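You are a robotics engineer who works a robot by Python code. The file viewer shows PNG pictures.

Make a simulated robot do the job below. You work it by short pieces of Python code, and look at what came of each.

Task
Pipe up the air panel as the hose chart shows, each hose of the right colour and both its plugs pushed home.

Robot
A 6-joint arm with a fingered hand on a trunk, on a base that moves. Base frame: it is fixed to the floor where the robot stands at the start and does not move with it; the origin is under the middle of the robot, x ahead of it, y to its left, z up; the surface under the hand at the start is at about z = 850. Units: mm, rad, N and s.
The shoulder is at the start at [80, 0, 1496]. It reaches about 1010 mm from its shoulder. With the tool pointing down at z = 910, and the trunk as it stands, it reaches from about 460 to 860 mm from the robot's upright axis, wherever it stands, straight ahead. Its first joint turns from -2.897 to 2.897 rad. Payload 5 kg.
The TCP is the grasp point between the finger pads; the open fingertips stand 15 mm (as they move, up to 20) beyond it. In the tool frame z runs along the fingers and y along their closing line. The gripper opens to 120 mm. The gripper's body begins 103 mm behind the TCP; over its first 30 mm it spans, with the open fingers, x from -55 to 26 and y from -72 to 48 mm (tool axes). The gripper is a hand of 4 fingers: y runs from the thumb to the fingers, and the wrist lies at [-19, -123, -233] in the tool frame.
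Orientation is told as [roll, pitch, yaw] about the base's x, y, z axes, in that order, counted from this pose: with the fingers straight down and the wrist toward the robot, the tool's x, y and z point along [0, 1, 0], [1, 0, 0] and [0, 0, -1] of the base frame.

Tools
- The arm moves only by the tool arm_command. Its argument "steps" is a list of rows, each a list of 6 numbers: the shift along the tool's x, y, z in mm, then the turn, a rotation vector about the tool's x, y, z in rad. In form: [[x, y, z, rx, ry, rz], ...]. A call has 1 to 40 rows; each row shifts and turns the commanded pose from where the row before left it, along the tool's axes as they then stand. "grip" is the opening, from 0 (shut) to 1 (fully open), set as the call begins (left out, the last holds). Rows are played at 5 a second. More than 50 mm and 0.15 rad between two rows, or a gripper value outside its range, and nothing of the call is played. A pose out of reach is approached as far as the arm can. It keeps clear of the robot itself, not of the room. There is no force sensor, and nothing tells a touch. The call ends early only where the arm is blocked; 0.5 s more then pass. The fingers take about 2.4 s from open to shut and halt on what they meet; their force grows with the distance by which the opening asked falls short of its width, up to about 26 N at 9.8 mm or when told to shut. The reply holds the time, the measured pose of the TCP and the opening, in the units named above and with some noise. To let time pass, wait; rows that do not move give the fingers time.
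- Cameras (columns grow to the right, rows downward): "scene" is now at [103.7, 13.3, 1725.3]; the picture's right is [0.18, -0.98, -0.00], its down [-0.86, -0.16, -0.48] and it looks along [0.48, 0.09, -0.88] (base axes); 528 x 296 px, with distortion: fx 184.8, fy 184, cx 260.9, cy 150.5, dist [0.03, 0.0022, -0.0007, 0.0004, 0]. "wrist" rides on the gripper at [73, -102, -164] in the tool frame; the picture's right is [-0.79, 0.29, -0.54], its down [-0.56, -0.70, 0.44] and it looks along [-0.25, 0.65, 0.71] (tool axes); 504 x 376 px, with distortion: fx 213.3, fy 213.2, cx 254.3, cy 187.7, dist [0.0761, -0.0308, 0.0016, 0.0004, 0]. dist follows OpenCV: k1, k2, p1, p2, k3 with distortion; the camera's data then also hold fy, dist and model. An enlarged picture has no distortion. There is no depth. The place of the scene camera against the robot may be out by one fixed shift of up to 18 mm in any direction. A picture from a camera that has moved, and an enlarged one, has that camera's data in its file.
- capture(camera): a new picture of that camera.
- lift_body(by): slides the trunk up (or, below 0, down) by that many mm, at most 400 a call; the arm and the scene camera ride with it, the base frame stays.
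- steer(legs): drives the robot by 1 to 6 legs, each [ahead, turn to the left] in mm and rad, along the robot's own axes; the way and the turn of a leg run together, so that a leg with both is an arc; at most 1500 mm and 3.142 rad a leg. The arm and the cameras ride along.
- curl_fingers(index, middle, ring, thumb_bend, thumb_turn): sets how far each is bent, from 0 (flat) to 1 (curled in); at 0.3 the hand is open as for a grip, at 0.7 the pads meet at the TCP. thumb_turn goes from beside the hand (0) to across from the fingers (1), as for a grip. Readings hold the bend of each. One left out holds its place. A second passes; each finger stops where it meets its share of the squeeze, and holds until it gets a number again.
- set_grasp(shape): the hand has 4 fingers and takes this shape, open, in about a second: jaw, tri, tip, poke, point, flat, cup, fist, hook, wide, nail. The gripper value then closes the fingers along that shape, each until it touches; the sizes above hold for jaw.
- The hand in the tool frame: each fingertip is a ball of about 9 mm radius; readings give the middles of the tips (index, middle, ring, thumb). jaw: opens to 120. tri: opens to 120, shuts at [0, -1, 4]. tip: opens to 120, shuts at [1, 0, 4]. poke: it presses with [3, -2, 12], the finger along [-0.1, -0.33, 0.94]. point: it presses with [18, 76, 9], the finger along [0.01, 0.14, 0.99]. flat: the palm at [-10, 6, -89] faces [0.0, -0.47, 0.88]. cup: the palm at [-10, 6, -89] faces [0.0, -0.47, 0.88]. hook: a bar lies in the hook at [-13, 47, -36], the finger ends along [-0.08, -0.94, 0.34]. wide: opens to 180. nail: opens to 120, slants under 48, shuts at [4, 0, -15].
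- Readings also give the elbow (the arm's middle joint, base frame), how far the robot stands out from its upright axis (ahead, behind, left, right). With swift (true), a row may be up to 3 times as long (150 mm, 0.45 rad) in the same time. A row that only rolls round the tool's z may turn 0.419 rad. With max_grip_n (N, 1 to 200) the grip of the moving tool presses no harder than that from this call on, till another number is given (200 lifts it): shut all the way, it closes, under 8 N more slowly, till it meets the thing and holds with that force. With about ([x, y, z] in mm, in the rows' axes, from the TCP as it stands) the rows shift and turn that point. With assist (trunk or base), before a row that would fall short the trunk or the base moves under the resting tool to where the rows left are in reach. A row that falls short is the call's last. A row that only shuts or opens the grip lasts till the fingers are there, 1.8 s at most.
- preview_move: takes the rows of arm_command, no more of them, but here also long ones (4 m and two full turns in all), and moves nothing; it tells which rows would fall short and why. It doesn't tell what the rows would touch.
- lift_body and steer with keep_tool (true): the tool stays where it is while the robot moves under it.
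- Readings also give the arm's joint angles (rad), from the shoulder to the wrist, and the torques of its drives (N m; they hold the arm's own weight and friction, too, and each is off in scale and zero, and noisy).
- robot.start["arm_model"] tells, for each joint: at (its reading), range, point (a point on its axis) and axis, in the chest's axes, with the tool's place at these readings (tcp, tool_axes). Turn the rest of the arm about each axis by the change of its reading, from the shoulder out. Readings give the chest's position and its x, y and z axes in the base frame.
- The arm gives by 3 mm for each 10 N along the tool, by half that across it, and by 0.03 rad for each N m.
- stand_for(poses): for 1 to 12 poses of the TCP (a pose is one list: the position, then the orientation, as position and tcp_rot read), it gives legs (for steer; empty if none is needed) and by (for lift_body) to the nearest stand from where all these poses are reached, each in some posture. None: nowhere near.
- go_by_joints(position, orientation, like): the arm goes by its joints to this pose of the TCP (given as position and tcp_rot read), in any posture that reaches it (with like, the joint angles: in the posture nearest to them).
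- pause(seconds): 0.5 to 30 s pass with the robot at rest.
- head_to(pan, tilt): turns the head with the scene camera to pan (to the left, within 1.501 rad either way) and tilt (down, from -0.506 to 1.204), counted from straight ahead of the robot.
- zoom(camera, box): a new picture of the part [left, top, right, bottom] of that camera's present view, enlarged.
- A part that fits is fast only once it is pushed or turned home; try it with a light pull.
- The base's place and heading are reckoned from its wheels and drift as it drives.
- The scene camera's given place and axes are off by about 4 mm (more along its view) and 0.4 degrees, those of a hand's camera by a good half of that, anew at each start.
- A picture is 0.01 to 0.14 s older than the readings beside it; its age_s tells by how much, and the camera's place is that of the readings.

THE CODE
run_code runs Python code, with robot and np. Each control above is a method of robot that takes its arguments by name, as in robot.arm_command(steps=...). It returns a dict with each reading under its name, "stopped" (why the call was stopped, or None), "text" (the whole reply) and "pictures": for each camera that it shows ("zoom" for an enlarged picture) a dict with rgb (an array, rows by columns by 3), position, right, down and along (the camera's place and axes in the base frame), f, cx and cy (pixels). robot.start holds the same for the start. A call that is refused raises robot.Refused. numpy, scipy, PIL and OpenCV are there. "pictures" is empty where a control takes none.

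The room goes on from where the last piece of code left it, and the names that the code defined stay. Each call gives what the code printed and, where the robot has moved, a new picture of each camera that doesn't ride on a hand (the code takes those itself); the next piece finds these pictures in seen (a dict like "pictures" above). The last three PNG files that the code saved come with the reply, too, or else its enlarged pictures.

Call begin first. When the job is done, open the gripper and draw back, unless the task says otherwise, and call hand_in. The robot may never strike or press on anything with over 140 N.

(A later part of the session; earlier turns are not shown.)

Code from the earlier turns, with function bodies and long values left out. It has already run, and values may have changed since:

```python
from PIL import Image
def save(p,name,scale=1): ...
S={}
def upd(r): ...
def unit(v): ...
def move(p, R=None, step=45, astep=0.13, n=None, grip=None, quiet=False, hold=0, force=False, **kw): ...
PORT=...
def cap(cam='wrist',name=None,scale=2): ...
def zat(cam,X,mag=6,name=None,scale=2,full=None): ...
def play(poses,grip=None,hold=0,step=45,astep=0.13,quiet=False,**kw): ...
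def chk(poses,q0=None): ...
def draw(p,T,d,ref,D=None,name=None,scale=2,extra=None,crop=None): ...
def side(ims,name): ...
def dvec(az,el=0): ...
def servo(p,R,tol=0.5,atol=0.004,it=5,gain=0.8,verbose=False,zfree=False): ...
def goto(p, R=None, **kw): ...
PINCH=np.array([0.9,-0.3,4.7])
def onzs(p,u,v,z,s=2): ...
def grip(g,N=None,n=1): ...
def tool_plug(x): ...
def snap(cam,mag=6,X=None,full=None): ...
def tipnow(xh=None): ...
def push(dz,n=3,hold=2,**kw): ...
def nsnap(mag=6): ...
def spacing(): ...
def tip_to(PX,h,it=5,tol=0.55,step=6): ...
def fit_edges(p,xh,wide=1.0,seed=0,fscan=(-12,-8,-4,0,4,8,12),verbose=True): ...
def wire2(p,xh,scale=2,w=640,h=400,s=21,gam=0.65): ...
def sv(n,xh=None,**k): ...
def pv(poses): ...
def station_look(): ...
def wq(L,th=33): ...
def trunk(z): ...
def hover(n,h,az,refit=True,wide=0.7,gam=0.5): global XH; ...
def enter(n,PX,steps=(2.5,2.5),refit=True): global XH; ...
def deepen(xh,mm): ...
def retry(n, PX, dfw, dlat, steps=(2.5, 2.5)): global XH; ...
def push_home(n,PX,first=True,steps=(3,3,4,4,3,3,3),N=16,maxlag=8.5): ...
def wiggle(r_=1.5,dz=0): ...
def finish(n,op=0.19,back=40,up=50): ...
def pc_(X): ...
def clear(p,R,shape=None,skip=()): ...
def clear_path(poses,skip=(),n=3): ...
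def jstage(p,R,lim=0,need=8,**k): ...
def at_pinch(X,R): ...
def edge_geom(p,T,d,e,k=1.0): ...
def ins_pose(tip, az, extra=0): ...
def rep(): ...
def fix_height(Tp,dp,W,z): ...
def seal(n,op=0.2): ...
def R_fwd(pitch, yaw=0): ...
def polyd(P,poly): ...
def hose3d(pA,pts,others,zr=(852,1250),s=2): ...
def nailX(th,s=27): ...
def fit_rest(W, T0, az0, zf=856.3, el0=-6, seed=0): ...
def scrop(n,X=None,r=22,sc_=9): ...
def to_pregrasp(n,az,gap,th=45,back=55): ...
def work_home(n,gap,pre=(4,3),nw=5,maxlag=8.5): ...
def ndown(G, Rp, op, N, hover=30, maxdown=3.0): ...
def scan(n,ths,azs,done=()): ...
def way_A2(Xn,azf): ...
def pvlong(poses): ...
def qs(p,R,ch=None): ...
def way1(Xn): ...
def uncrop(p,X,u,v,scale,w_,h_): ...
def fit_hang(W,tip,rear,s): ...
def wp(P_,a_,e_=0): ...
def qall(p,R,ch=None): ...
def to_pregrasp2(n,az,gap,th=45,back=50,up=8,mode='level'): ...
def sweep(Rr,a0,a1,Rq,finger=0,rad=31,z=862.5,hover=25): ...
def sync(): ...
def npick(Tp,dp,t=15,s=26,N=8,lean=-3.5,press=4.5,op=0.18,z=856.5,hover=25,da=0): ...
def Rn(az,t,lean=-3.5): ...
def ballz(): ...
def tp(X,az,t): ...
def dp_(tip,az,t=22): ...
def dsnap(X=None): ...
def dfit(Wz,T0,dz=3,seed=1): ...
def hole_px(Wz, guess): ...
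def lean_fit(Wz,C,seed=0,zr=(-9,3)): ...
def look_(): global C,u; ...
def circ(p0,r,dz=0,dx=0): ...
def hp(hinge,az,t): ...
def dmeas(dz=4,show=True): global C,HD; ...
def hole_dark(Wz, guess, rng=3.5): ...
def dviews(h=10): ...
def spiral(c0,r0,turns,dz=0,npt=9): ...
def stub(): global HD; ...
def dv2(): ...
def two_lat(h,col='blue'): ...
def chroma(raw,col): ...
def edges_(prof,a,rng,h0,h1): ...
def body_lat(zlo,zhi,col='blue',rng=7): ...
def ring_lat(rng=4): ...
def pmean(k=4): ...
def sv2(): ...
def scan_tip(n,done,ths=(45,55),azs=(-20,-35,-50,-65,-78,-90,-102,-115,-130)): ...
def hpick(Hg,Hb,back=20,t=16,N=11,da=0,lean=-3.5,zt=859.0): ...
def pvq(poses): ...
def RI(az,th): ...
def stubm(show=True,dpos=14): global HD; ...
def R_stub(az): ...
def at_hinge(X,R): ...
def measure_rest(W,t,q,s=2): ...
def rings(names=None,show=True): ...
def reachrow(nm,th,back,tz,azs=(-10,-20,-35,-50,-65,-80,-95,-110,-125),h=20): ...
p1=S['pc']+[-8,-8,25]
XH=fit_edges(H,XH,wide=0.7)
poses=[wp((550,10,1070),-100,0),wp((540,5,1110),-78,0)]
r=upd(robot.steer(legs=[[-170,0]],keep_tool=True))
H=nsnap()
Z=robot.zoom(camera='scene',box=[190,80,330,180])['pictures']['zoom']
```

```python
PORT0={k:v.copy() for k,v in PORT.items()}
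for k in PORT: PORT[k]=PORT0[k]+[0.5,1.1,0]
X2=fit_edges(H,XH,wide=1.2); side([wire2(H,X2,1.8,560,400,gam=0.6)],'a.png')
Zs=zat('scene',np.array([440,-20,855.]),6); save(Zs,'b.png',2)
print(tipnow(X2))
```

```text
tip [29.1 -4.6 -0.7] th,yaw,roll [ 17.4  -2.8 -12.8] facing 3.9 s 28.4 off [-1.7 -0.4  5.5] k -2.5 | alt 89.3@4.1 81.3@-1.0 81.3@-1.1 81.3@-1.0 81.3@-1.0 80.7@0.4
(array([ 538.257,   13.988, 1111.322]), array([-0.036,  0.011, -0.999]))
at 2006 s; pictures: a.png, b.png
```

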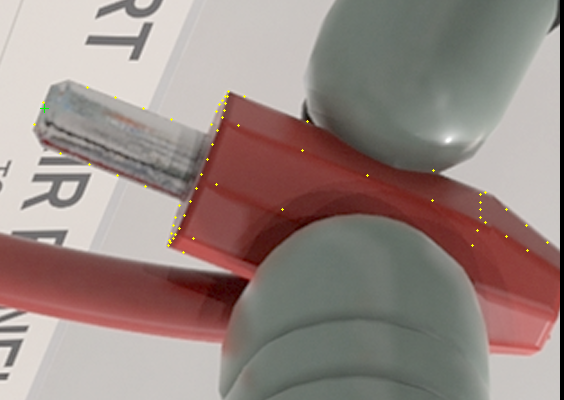

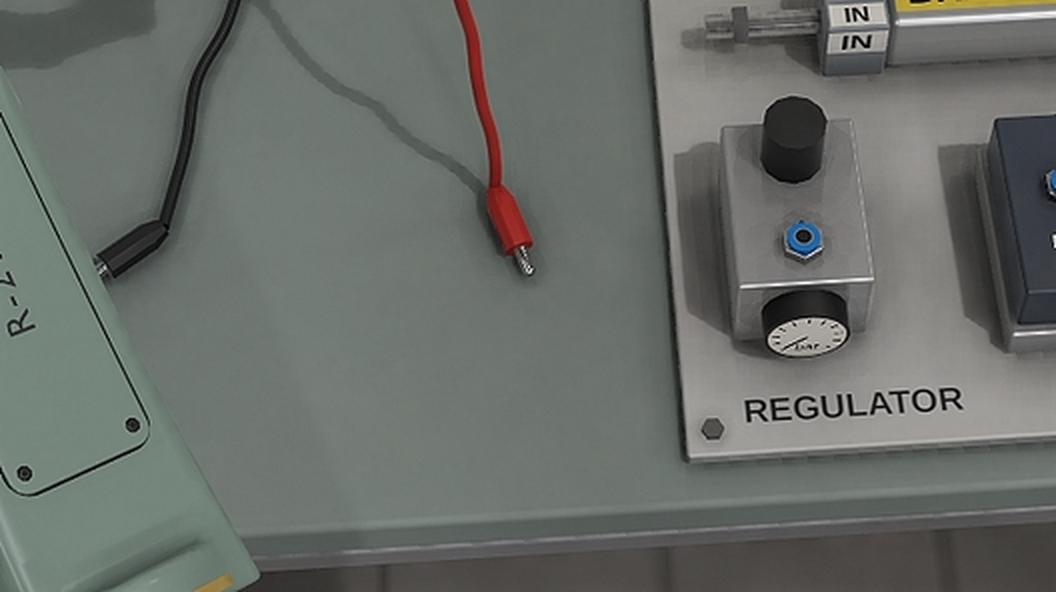

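```python
XH=X2
def wph(Hh,a_,e_=0):
    p_,R_=wp((0,0,0),a_,e_); d=R_@tool_plug(XH)[1]; return p_+np.array(Hh,float)+d*46,R_
poses=[wph((535,10,1165),-80,-22),wph((535,10,1200),-78,-25),wph((590,35,1210),-55,-25),wph((620,50,1210),-32,-25)]
print(clear_path(poses),chk(poses)[0]); 
if pv(poses):
    play(poses,step=10,astep=0.05,hold=4); print(spacing())
H=nsnap(4); Image.fromarray(draw(H,None,None,None,scale=1.3)).save('b.png')
Z=robot.zoom(camera='scene',box=[190,70,330,170])['pictures']['zoom']; save(Z,'c.png',2)
```

```text
(240.6, 'knob', 4) 0.48641811757057574
at [ 622.5   51.3 1190.1] err [ 0.123 -1.     0.573] [-0.004 -0.003  0.001] w 4.5 q [-0.058, 0.513, 0.0, 1.819, 0.152, -1.304, -1.166]
25.160683615514106
at 2013 s; pictures: scene, b.png, c.png
```

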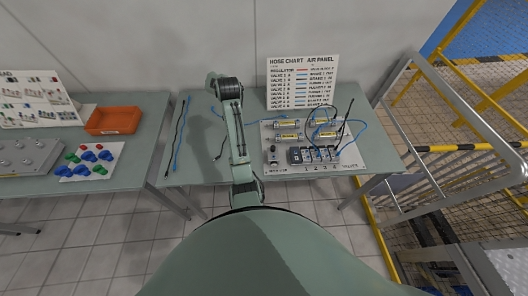

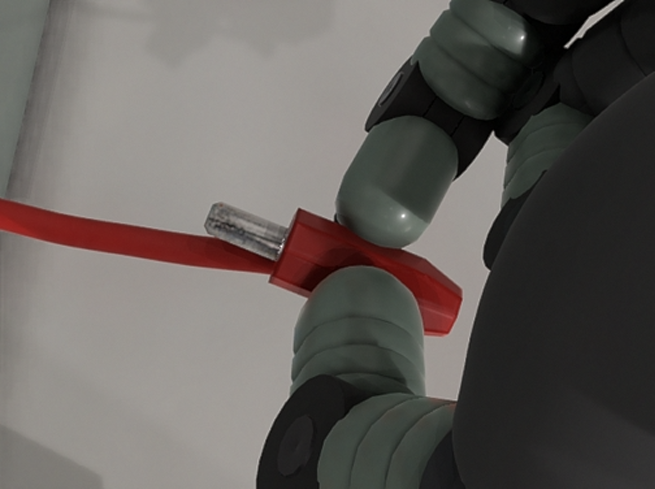

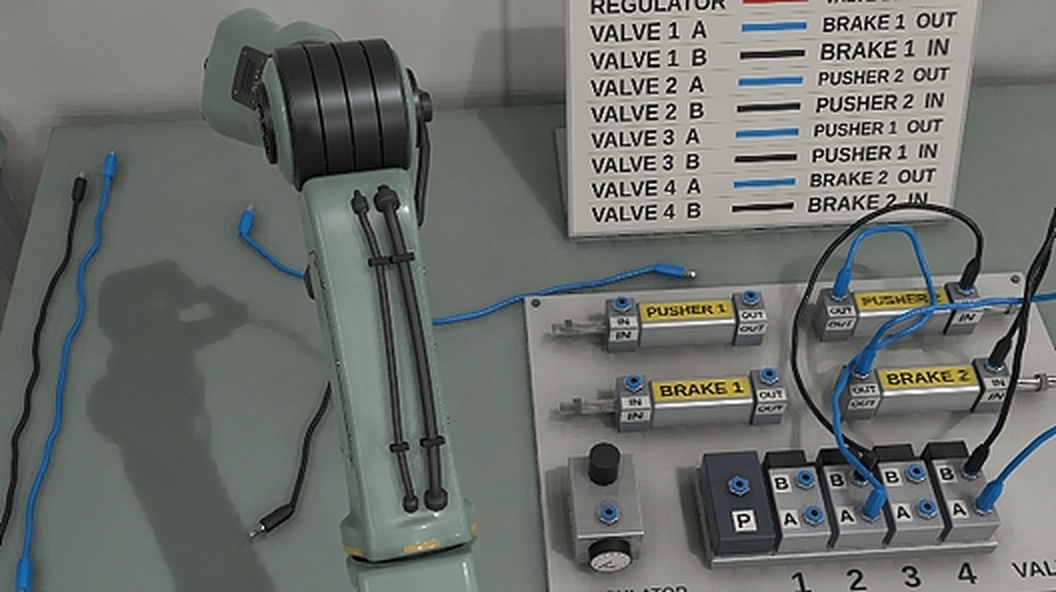

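```python
poses=[wph((606,36,1208),-32,-25),wph((600,26,1190),-32,-25),wph((575,-20,1160),-32,-25),wph((540,-85,1125),-30,-20)]
print(clear_path(poses),chk(poses)[0]); 
if pv(poses):
    play(poses,step=10,astep=0.05,hold=2); print(spacing())
cap('wrist','b.png',2)
Z=robot.zoom(camera='scene',box=[190,70,330,170])['pictures']['zoom']; save(Z,'c.png',2)
```

```text
(167.4, 'knob', 4) 0.6177966530204697
at [ 545.2  -83.9 1105.3] err [ 1.362 -0.391  0.626] [ 0.001  0.001 -0.004] w 4.5 q [0.25, 0.229, 0.0, 1.946, 0.461, -1.169, -1.527]
25.160683615514106
at 2019 s; pictures: scene, b.png, c.png
```

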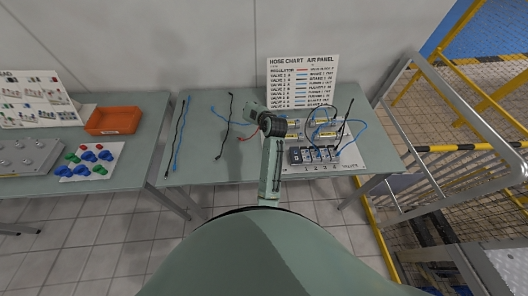

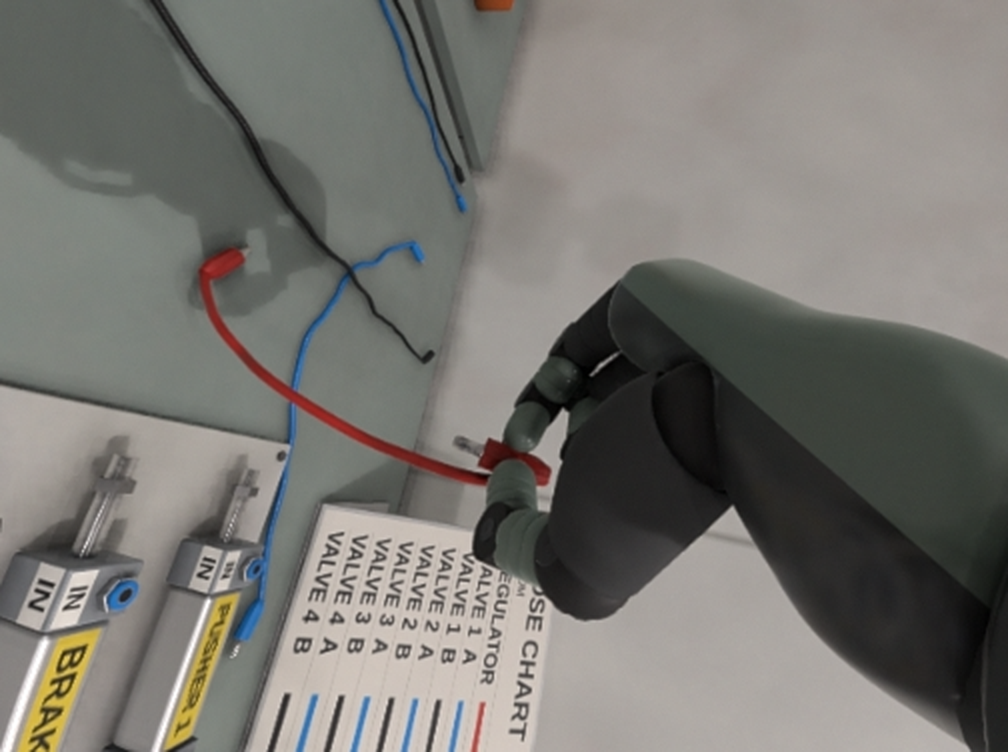

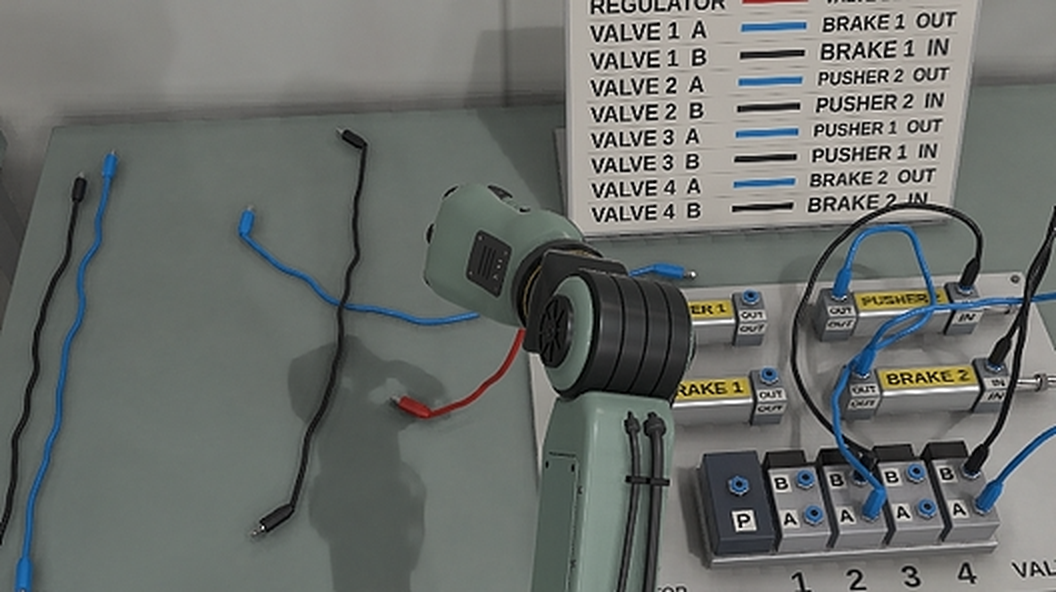

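```python
n='P'
poses=[wph((505,-155,1080),-28,-15),wph((465,-220,1035),-26,-7),wp(PORT[n]+[0,0,32],-25,0)]
print(clear_path(poses),chk(poses)[0],clear(*wp(PORT[n]+[0,0,-7],-25,0),skip=(n,))); 
if pv(poses):
    play(poses,step=10,astep=0.05,hold=2); print(spacing())
    cap('wrist','b.png',2)
    PX=hover(n,12,np.radians(-25))
```

```text
(52.7, 'port P', 0) 0.2658538400057333 [(15.9, 'valves', 4), (21.1, 'port A1', 4), (23.9, 'port B1', 4)]
at [ 444.7 -260.8  973. ] err [ 1.951 -2.149 -1.748] [-0.004  0.001 -0.005] w 4.4 q [0.789, 0.047, 0.0, 1.571, 1.297, -1.045, -2.738]
25.160683615514106
at [ 444.4 -257.7  955.9] spacing 25.2 [5.0, 9.7, -13.3] [2.6, -15.2, -16.0]
tip [28.3 -4.5 -1.1] th,yaw,roll [ 17.8  -2.8 -14.3] facing 3.3 s 27.5 off [-1.7 -0.4  5.2] k -0.9 | alt 67.1@3.3 65.4@3.0 64.6@1.5 62.5@-2.1 61.7@-7.0 57.8@-1.4
ring ends -5.9 6.8 width 12.7 centre 0.45 z-range (np.float64(-2.8), np.float64(-1.1)) elev 4.5
tip rel [ 1.498  1.433 14.092] dir [ 0.006 -0.004 -1.   ]
at 2025 s; pictures: scene, b.png, a.png
```

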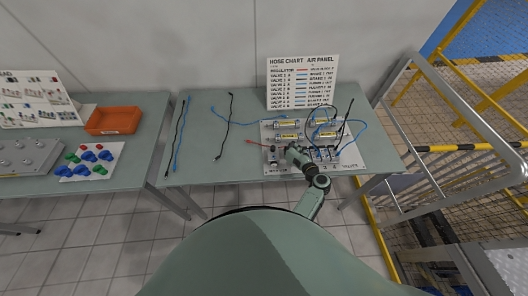

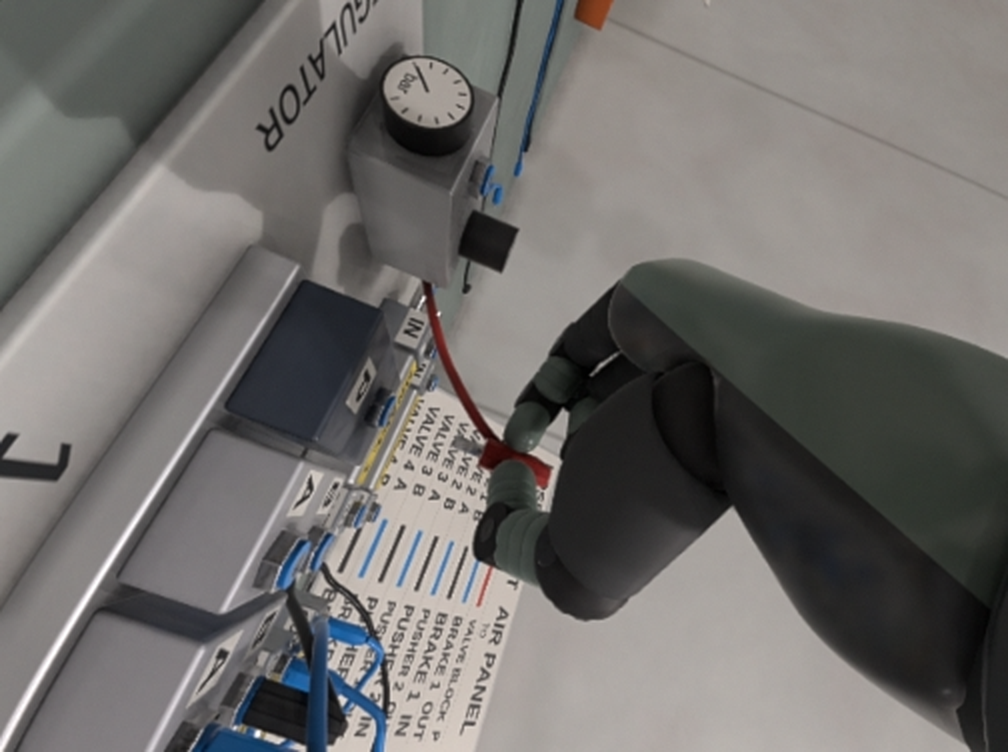

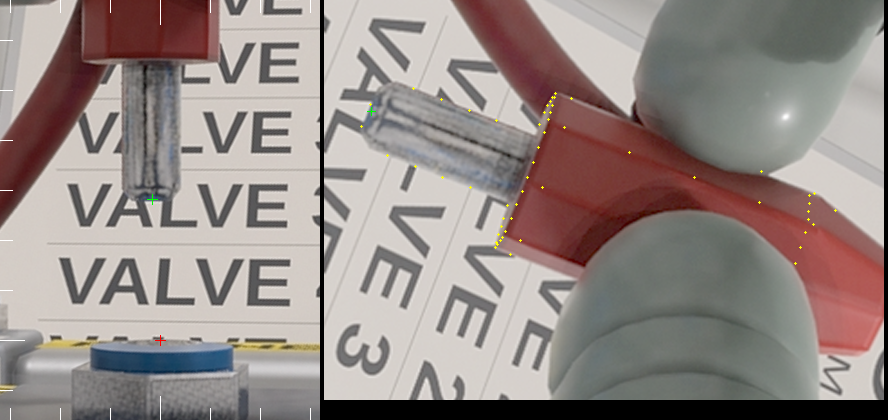

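```python
XH=deepen(XH,1.2); PX=PORT[n]+S['sv']['lat']*0.25
tip_to(PX,3.0); side([sv(n,XH),scrop(n)],'a.png')
```

```text
tip rel [-1.338  0.474  3.308] dir [ 0.004 -0.005 -1.   ] its 4
[206. 264.]
[212. 258.]
at 2028 s; pictures: scene, a.png
```

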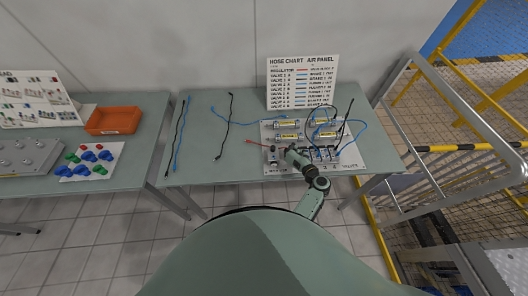

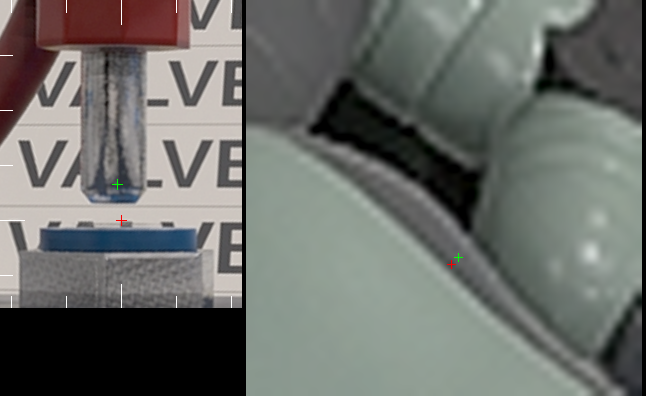

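```python
pm=pmean(5); e=PX-(pm+S['R']@XH[:3]); print(e); fw=S['sv']['fw']; lat=S['sv']['lat']
move(S['pc']+fw*(e@fw)*0.8+lat*0.4,hold=2,quiet=True); ims=[sv(n,XH)]
for dz in (2.5,2.5,2.5):
    push(dz,n=2,hold=1); ims.append(sv(n,None))
    if spacing()<24: break
side(ims,'a.png')
```

```text
[ 1.258 -0.354 -3.368]
p [ 440.6 -258.6  941.6] lag [ 0.405 -0.903  0.266] [5.0, 9.7, -13.3] [2.6, -15.2, -16.0] tq 12.76 9.68 
p [ 441.1 -258.1  940.5] lag [ 0.905 -0.403  1.666] [5.0, 9.7, -13.3] [2.6, -15.2, -16.0] tq 12.37 9.37 
p [ 441.2 -259.2  937.7] lag [ 1.005 -1.503  1.366] [6.4, 10.1, -14.3] [2.6, -15.2, -16.0] tq 11.31 8.3
at 2033 s; pictures: scene, a.png
```

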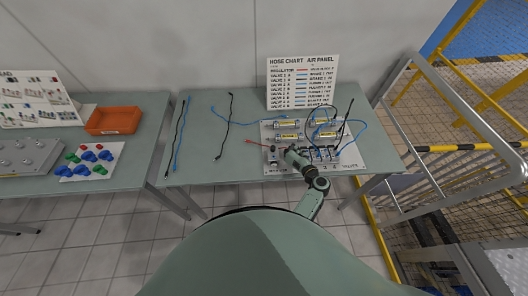

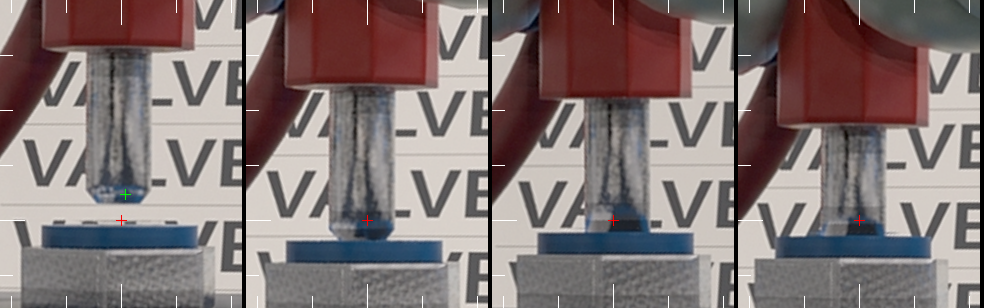

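```python
ims=[]
for dz in (2.5,2.5,2.0,2.0):
    push(dz,n=2,hold=1); ims.append(sv(n,None)); print('  spacing %.1f'%spacing())
    if spacing()<24 or S['p'][2]-S['pc'][2]>4.5: break
side(ims,'a.png')
```

```text
p [ 441.1 -258.7  936.7] lag [ 0.905 -1.003  2.866] [4.8, 9.5, -14.0] [2.7, -15.0, -16.0] tq 10.8 7.56 
  spacing 24.7
p [ 440.8 -259.1  934. ] lag [ 0.605 -1.403  2.666] [4.8, 9.5, -14.0] [2.7, -15.0, -16.0] tq 10.92 7.64 
  spacing 24.7
p [ 441.4 -258.7  932.9] lag [ 1.205 -1.003  3.566] [4.8, 9.5, -14.0] [2.7, -15.0, -16.0] tq 10.03 6.49 
  spacing 24.7
p [ 440.5 -258.5  931. ] lag [ 0.305 -0.803  3.666] [4.8, 9.5, -14.0] [0.6, -15.1, -16.6] tq 9.23 5.59 
  spacing 25.1
at 2036 s; pictures: scene, a.png
```

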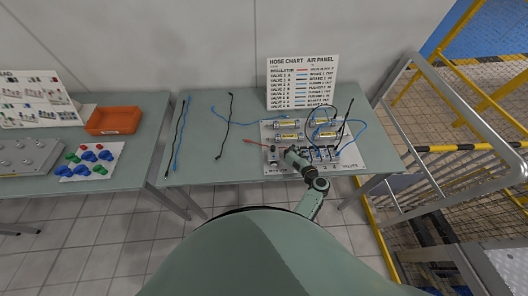

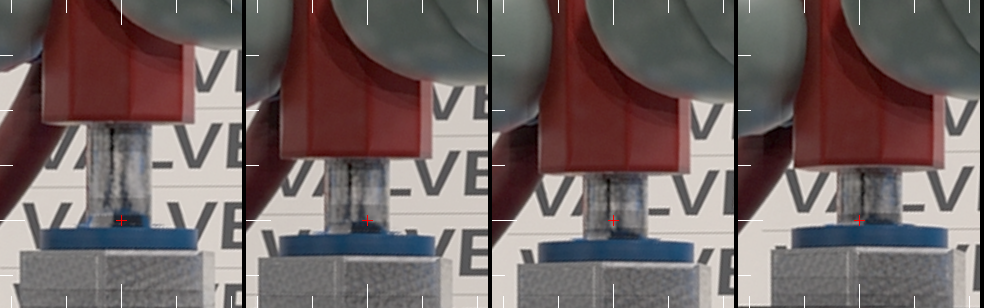

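```python
push(-2.5,n=2,hold=1); grip(0.2,None,0); ims=[sv(n,None,z1=36)]; side(ims,'a.png'); print(S['r']['joint angles'])
scan_tip('P',set(),ths=(45,))
for az_ in (-25,-35,-50,-65): 
    Rg=RI(az_,45); print(az_,chk([(PORT[n]+[0,0,25]-Rg@PINCH,Rg)]))
```

```text
p [ 440.5 -258.5  931.2] lag [ 0.305 -0.803  1.366] [4.8, 9.5, -14.0] [0.6, -15.1, -16.6] tq 10.49 8.98 
grip 0.2 w 24.8 [4.1, 22.8, -14.7] [2.0, -22.9, -15.8]
[0.794, 0.059, 0.0, 1.429, 1.372, -1.03, -2.887]
P set() 45 -20:11 valves | -35:11 valves | -50:11 valves | -65:11 valves | -78:11 valves | -90:11 valves | -102:11 valves | -115:11 valves | -130:11 valves
-25 (np.float64(0.40320936587378453), array([ 0.748,  0.171,  0.   ,  1.612,  0.871, -1.34 , -2.164]))
-35 (np.float64(0.44452581225757415), array([ 0.698,  0.107,  0.   ,  1.694,  0.77 , -1.191, -1.993]))
-50 (np.float64(0.40633501928605886), array([ 0.592,  0.039,  0.   ,  1.775,  0.527, -0.983, -1.662]))
-65 (np.float64(0.37665121245919586), array([ 0.462,  0.015,  0.   ,  1.802,  0.154, -0.857, -1.21 ]))
at 2038 s; pictures: scene, a.png
```

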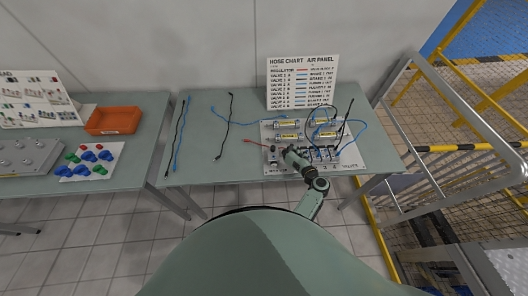

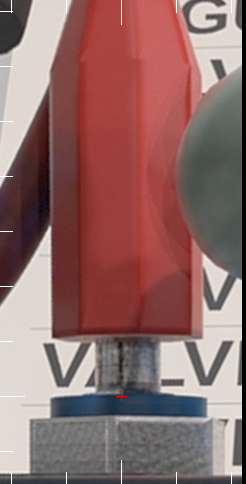

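```python
z_=unit(np.r_[S['Rc'][:2,2],0]); P1=S['pc']-z_*28+[0,0,8]; Rg=RI(-50,45); P2=PORT[n]+[0,0,45]-Rg@PINCH-dvec(np.radians(-50))*75
print(clear_path([(P1,S['Rc']),(P2,Rg)],skip=(n,)),chk([(P1,S['Rc']),(P2,Rg)])[0])
if pv([(P1,S['Rc']),(P2,Rg)]):
    play([(P1,S['Rc']),(P2,Rg)],step=10,astep=0.07)
    upd(robot.set_grasp(shape='tip')); grip(0.2,16,0)
    W=snap('wrist',2.5,PORT[n]+[20,30,10]); save(W,'b.png',1.6); save(zat('scene',PORT[n]+[40,90,0],4),'c.png',2)
```

```text
(14.0, 'valves', 4) 0.14525620464683975
at [ 385.3 -199.2  964.4] err [ 2.11  -1.306  0.475] [ 0.002 -0.003  0.003] w 24.8 q [0.529, -0.12, 0.0, 2.004, 0.459, -1.016, -1.562]
grip 0.2 w 26.1 [2.1, 20.8, 4.4] [-0.9, -21.6, 3.4]
at 2045 s; pictures: scene, b.png, c.png
```

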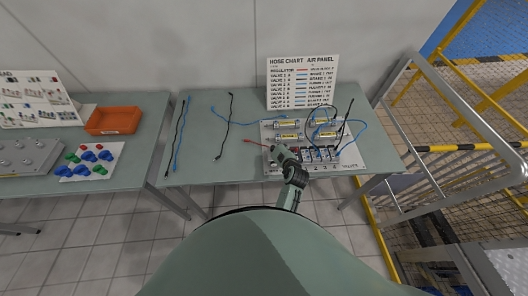

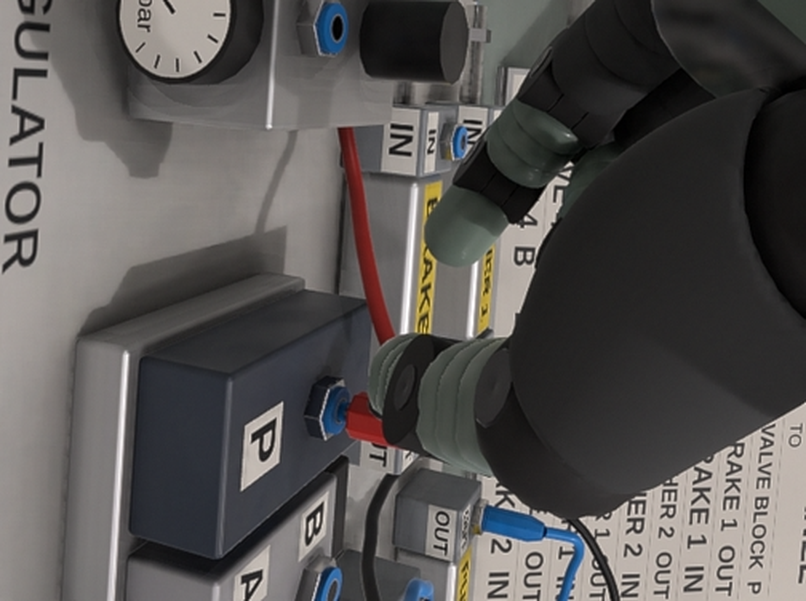

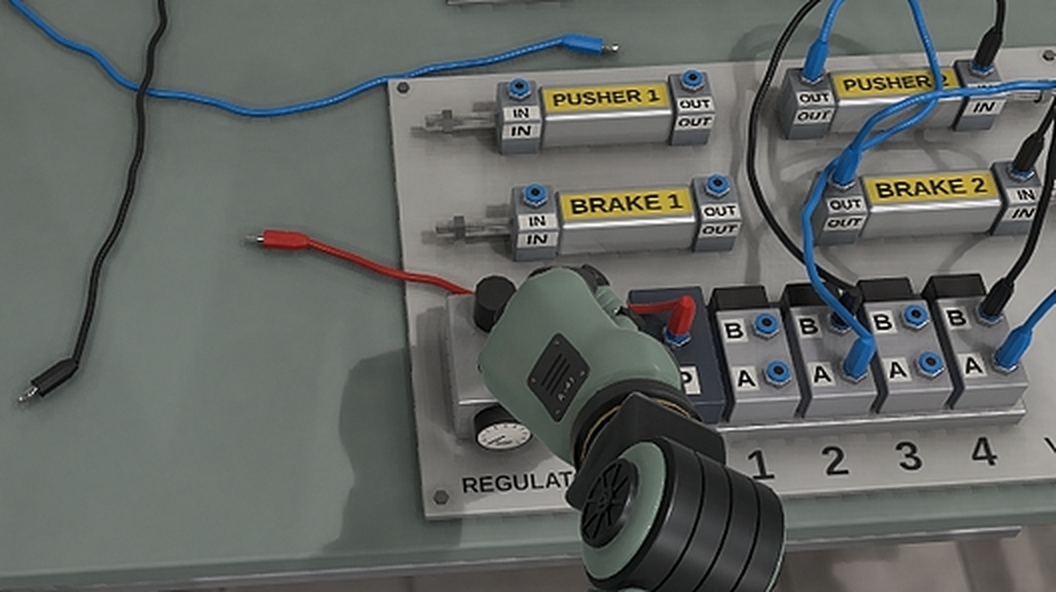

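```python
az=-112; Rg=RI(az,45); Pg=PORT[n]+[0,0,5.5+16]-Rg@PINCH; zt=Rg[:,2]
poses=[(S['pc']+[10,0,25],S['Rc']),(Pg-zt*70,Rg),(Pg-zt*25,Rg)]
print(clear_path(poses,skip=(n,)),clear(Pg-[0,0,6],Rg,skip=(n,)),chk(poses+[(Pg-[0,0,16],Rg)])[0])
if pv(poses+[(Pg-[0,0,16],Rg)]):
    play(poses,step=15,astep=0.09,hold=1); goto(Pg-zt*10,Rg,step=6,hold=1,quiet=True); goto(Pg,Rg,step=6,hold=1,quiet=True); servo(Pg,Rg,tol=1.2,atol=.03,it=2)
    a=sv(n,None,z1=42,lat_r=26,ppm=9); Zs=zat('scene',PORT[n]+[0,0,20],6); side([a,draw(Zs,None,None,None,scale=4,crop=(PORT[n]+[0,0,20],450,450))],'a.png')
```

```text
(35.9, 'valves', 0) [(12.2, 'valves', 0), (43.5, 'port B1', 0), (53.9, 'port A1', 3)] 0.5257520626852394
at [ 442.6 -238.2  957.2] err [ 1.797  0.629 -0.903] [-0.001 -0.003  0.003] w 26.3 q [0.115, 0.244, 0.0, 1.552, -0.831, -1.272, 0.031]
servo left [-0.819  0.68   0.125] [ 0.     0.007 -0.003] its 1
at 2051 s; pictures: scene, a.png
```

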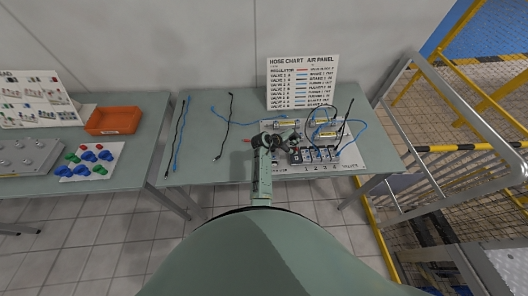

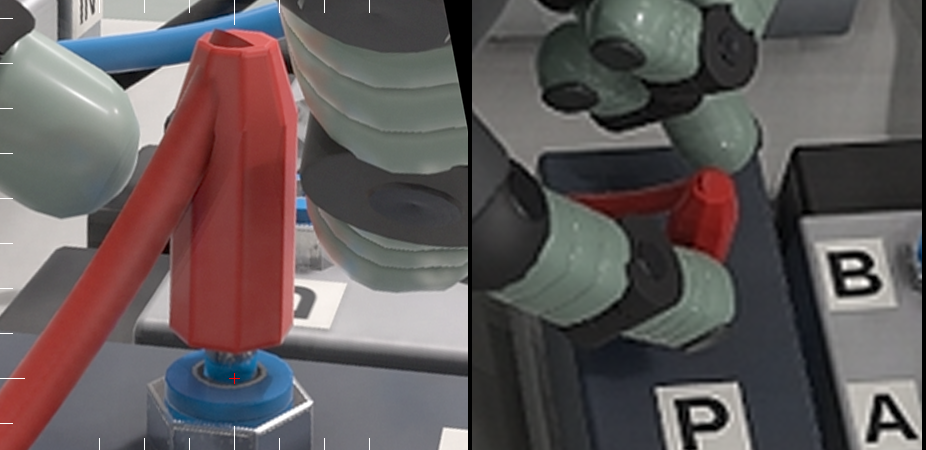

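```python
h=dvec(np.radians(az)); move(S['pc']+h*1.0,hold=1,quiet=True); grip(0,16,2); print('spacing %.1f'%spacing())
z0=S['p'][2]; ims=[sv(n,None,z1=26)]
for dz in (3,3): push(dz,n=2,hold=1)
ims.append(sv(n,None,z1=26))
for i in range(3):
    lag=S['p'][2]-S['pc'][2]; wiggle(2.0,1.5 if lag<7.5 else 0.5); ims.append(sv(n,None,z1=26))
    if spacing()<23: break
print('travel %.1f'%(z0-S['p'][2]),spacing()); side(ims,'a.png')
```

```text
grip 0 w 11.9 [2.6, 13.2, 4.6] [-0.1, -13.6, 3.3]
spacing 27.0
p [ 435.6 -257.   939.9] lag [ 2.112 -1.37   2.714] [2.6, 13.2, 4.6] [-0.6, -14.4, 2.4] tq 14.25 7.83 
p [ 435.4 -256.7  939.5] lag [ 1.912 -1.07   5.314] [2.6, 13.2, 4.6] [0.2, -12.7, 2.9] tq 11.69 6.78 
p [ 434.5 -257.3  939.2] lag [ 1.012 -1.67   6.514] [2.6, 13.2, 4.6] [-0.8, -14.0, 2.9] tq 12.2 5.73 
p [ 434.3 -256.2  937.6] lag [ 0.812 -0.57   6.414] [1.6, 12.5, 3.7] [-0.8, -14.0, 2.9] tq 12.22 5.87 
p [ 434.9 -256.9  936.7] lag [ 1.412 -1.27   7.014] [1.6, 12.5, 3.7] [-0.8, -14.0, 2.9] tq 10.2 4.09 
travel 3.1 26.620480837129897
at 2063 s; pictures: scene, a.png
```

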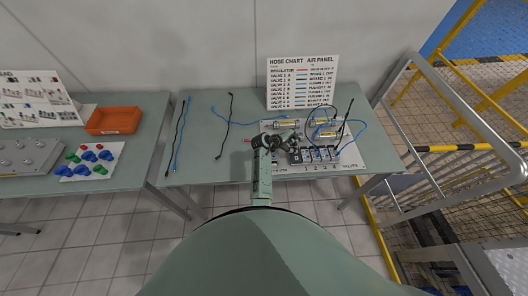

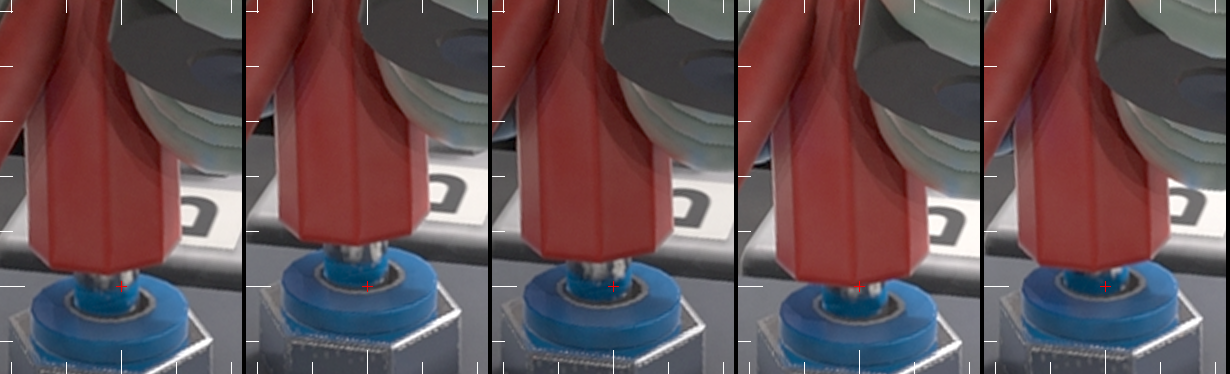

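```python
move(S['pc']+S['sv']['lat']*1.3,hold=1,quiet=True); ims=[]
for i in range(4):
    lag=S['p'][2]-S['pc'][2]; wiggle(2.0,1.5 if lag<8 else 0.5); ims.append(sv(n,None,z1=26))
    if spacing()<23: break
print('travel %.1f'%(z0-S['p'][2]),spacing()); side(ims,'a.png')
```

```text
p [ 433.  -257.5  933.9] lag [ 0.797 -1.676  5.714] [2.1, 12.9, 3.9] [0.5, -12.0, 2.6] tq 12.97 6.81 
p [ 433.1 -256.3  933.1] lag [ 0.897 -0.476  6.414] [2.1, 12.9, 3.9] [1.2, -14.2, 3.0] tq 12.01 5.52 
p [ 433.5 -256.5  932.8] lag [ 1.297 -0.676  7.614] [2.1, 12.9, 3.9] [-0.1, -12.2, 3.1] tq 11.06 5.21 
p [ 433.  -256.3  932.3] lag [ 0.797 -0.476  8.614] [1.9, 12.1, 4.1] [-0.1, -12.2, 3.1] tq 10.32 3.63 
travel 7.5 24.402663789021066
at 2072 s; pictures: scene, a.png
```

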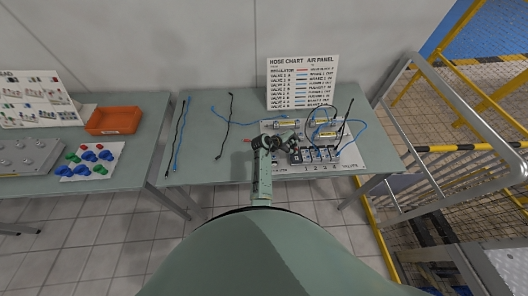

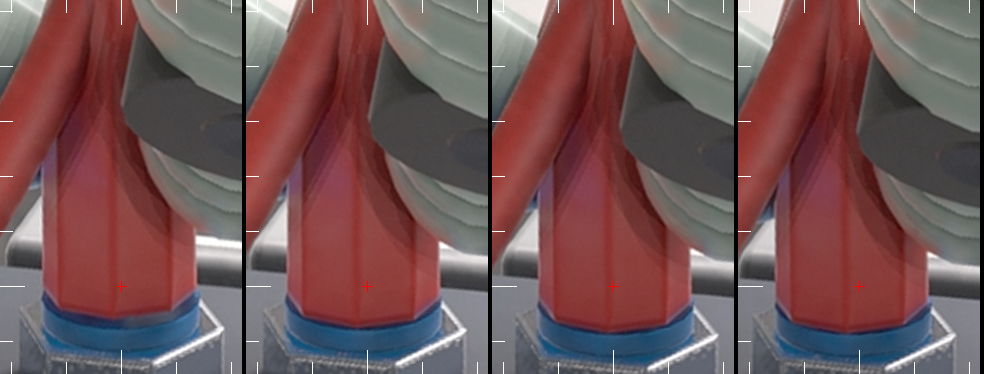

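```python
ims=seal(n); side(ims,'a.png'); z=S['Rc'][:,2]; move(S['pc']-z*45,step=10,quiet=True); move(S['pc']+[20,30,60],step=20)
Zs=zat('scene',np.array([520,-100,870.]),4); save(Zs,'b.png',2)
```

```text
p [ 433.3 -257.3  933.8] lag [ 1.097 -1.476 -0.5  ] [1.9, 12.1, 4.1] [1.1, -14.1, 2.8] tq 17.1 10.65 
p [ 433.4 -257.3  936.9] lag [ 1.197 -1.476  0.1  ] [3.3, 12.5, 4.7] [2.9, -13.9, 3.2] tq 21.92 13.17 
p [ 434.4 -258.2  936.8] lag [ 2.197 -2.376  1.5  ] [3.1, 11.5, 4.5] [1.5, -14.1, 3.4] tq 20.58 12.77 
p [ 435.9 -257.6  933. ] lag [ 3.697 -1.776  4.7  ] [3.1, 11.5, 4.5] [0.8, -13.6, 3.0] tq 15.8 8.61 
p [ 434.2 -256.8  935.4] lag [ 1.997 -0.976  2.9  ] [3.1, 11.5, 4.5] [0.8, -13.6, 3.0] tq 16.3 9.8 
grip 0.2 w 25.5 [0.7, 20.8, 5.2] [0.7, -22.2, 2.5]
at [ 464.8 -194.7 1026.2] err [0.784 1.639 1.825] [-0.001 -0.001  0.002] w 25.8 margin 0.56
at 2081 s; pictures: scene, a.png, b.png
```

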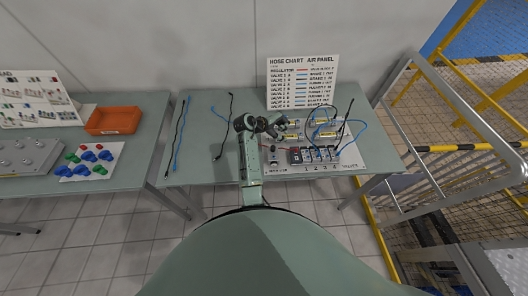

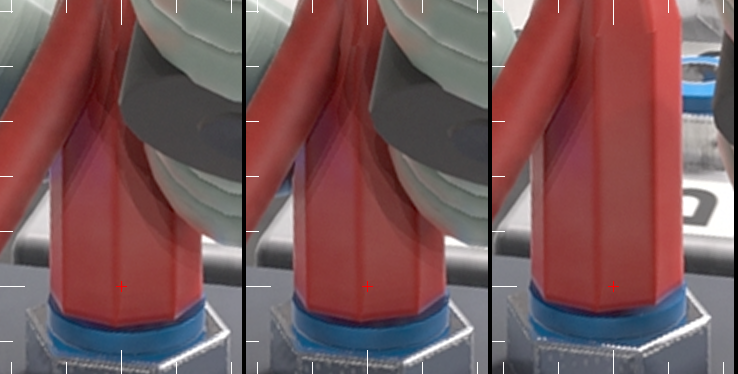

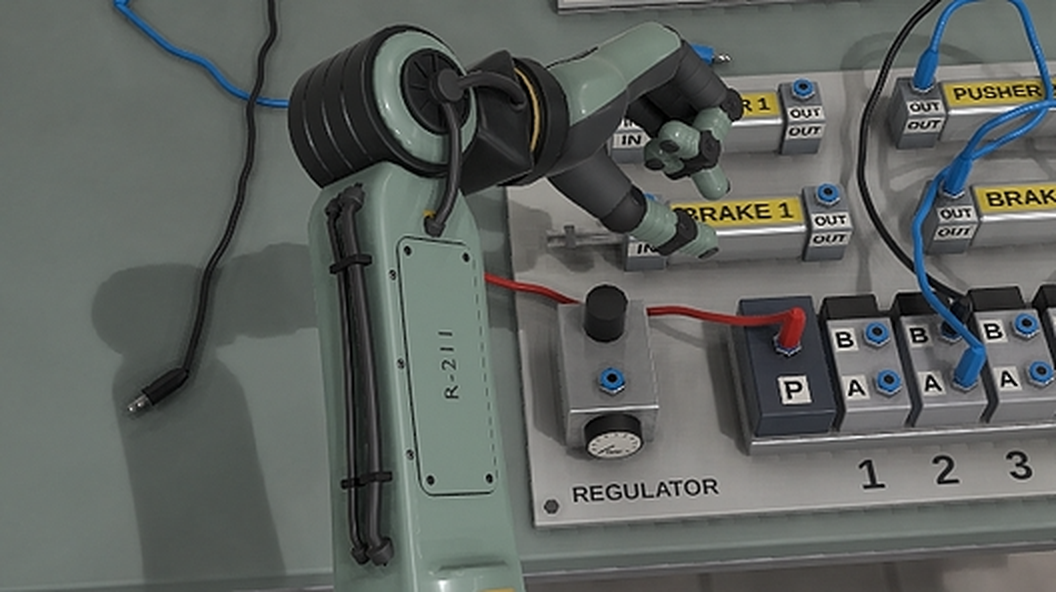

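```python
Rp=Rn(78,20); Pl=np.array([555,0,935.])
poses=[(np.array([520,-90,1020.]),RI(-105,75)),(Pl,Rp)]
print(clear_path(poses),chk(poses))
if pv(poses):
    play(poses,step=30,astep=0.12,hold=1); upd(robot.set_grasp(shape='nail')); grip(0.18,9,0)
    W=snap('wrist',2.5,np.array([555,-10,856.])); save(W,'a.png',2)
```

```text
(72.3, 'table', 3) (np.float64(0.5167579006210676), array([ 0.134,  0.291,  0.   ,  1.5  ,  0.242, -1.052,  0.17 ]))
at [557.1  -1.5 935.2] err [ 2.1 -1.5  0.2] [-0.002 -0.     0.005] w 25.8 q [0.138, 0.297, 0.0, 1.491, 0.248, -1.047, 0.159]
grip 0.18 w 22.0 [3.3, 20.2, -15.1] [3.6, -20.6, -16.8]
at 2087 s; pictures: scene, a.png
```

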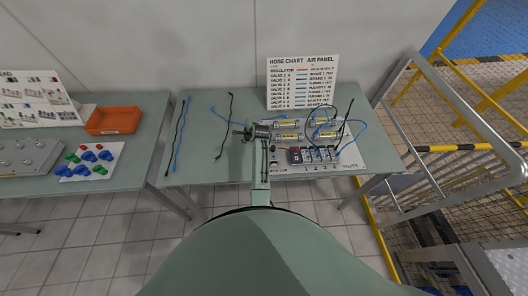

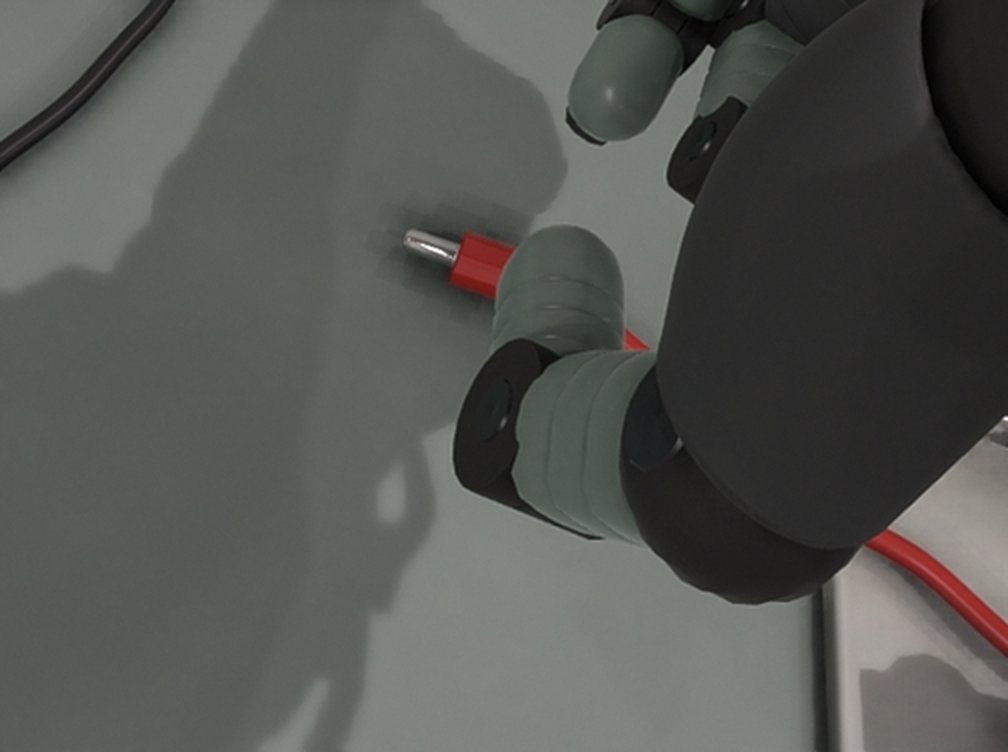

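```python
T0=onzs(W,404,238,856); print(T0)
move(S['pc']+[5,-35,0],step=20,hold=1,quiet=True)
Wz=snap('wrist',4,T0-dvec(np.radians(82))*23); Tp,dp,im=fit_rest(Wz,T0,np.radians(82)); side([im],'a.png')
```

```text
[588.692  19.526 856.   ]
T [589.817  20.273 856.482] az 81.1 el 0.7 score 137.1
at 2088 s; pictures: scene, a.png
```

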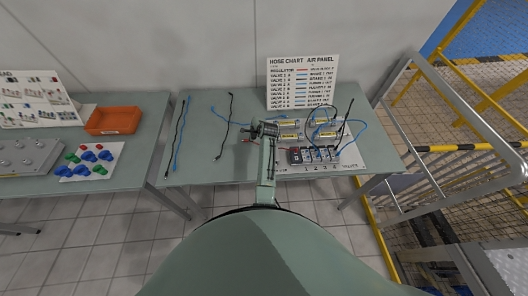

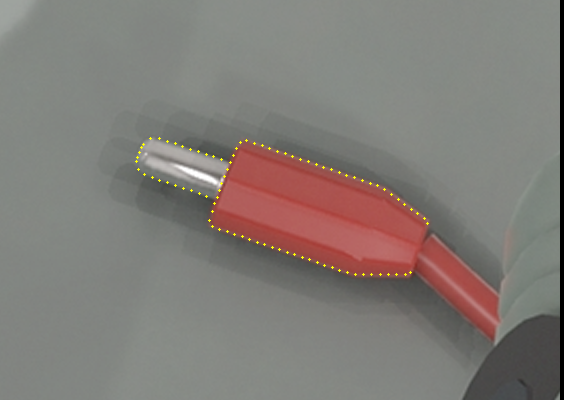

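```python
XH,H=npick(Tp,dp,t=20,s=26,N=9); side([wire2(H,XH,1.8,560,400,gam=0.6)],'a.png')
n='reg'
for az_ in (-10,-20,-30,-40,-50,-60): print(az_,clear(*wp(PORT[n]+[0,0,-8.5],az_,0),skip=(n,)))
```

```text
grip 0.18 w 21.8 [3.9, 19.5, -14.6] [3.1, -21.3, -16.3]
servo left [-0.54  -0.213 -0.564] [ 0.003 -0.003 -0.   ] its 2
down [ 0.14  -1.387  3.064] lag 6.5 tips z [861.609 860.933]
grip 0 w 7.7 [6.2, 10.0, -14.7] [4.0, -16.6, -18.0]
spacing 26.9
lifted, spacing 25.6
tip [28.2 -5.1 -1.2] th,yaw,roll [16.6 -2.9 30.1] facing 5.0 s 26.5 off [-2.  -0.4  6.6] k -2.0 | alt 67.4@5.0 67.4@5.0 67.4@4.9 67.3@4.9 67.1@4.9 57.8@-6.6
-10 [(25.8, 'knob', 0), (42.3, 'valves', 5), (69.2, 'panel', 4)]
-20 [(22.9, 'knob', 0), (50.6, 'valves', 4), (69.2, 'panel', 4)]
-30 [(19.6, 'knob', 1), (53.6, 'valves', 4), (69.2, 'panel', 4)]
-40 [(14.0, 'knob', 1), (57.5, 'valves', 4), (69.2, 'panel', 4)]
-50 [(8.3, 'knob', 1), (62.2, 'valves', 4), (69.2, 'panel', 4)]
-60 [(2.7, 'knob', 1), (67.5, 'valves', 4), (69.2, 'panel', 4)]
at 2101 s; pictures: scene, a.png
```

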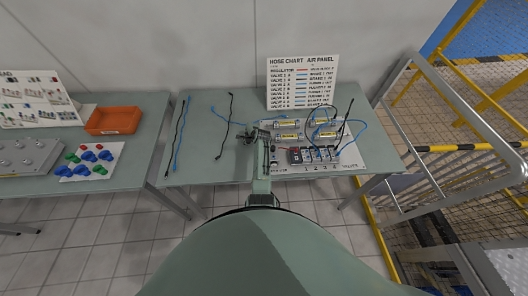

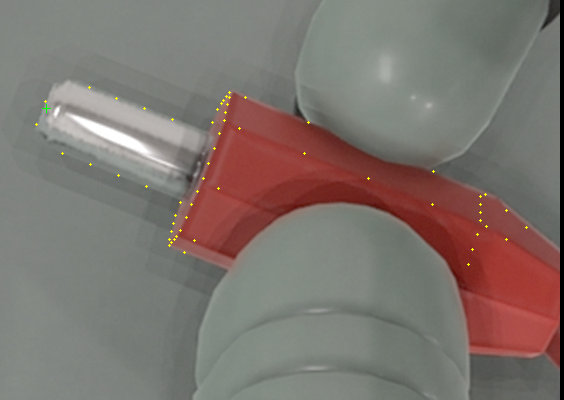

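```python
print(tipnow()[0]-46*tipnow()[1])
poses=[wph((578,-32,905),-99,-85),wph((568,-42,945),-99,-58),wph((545,-48,972),-95,-28),wph((505,-55,985),-78,-12)]
print(clear_path(poses),chk(poses)[0])
if pv(poses):
    play(poses,step=10,astep=0.05,hold=2); print(spacing())
cap('wrist','b.png',2); save(zat('scene',np.array([500,-140,900.]),4),'c.png',2)
```

```text
[582.828 -23.909 870.482]
(33.0, 'table', 4) 0.789036842728402
at [509.4 -61.3 963.2] err [-0.27  -2.134 -1.222] [0.001 0.001 0.003] w 4.8 q [-0.236, 0.161, 0.0, 1.517, -1.052, -0.988, -0.038]
24.877901840790354
at 2109 s; pictures: scene, b.png, c.png
```

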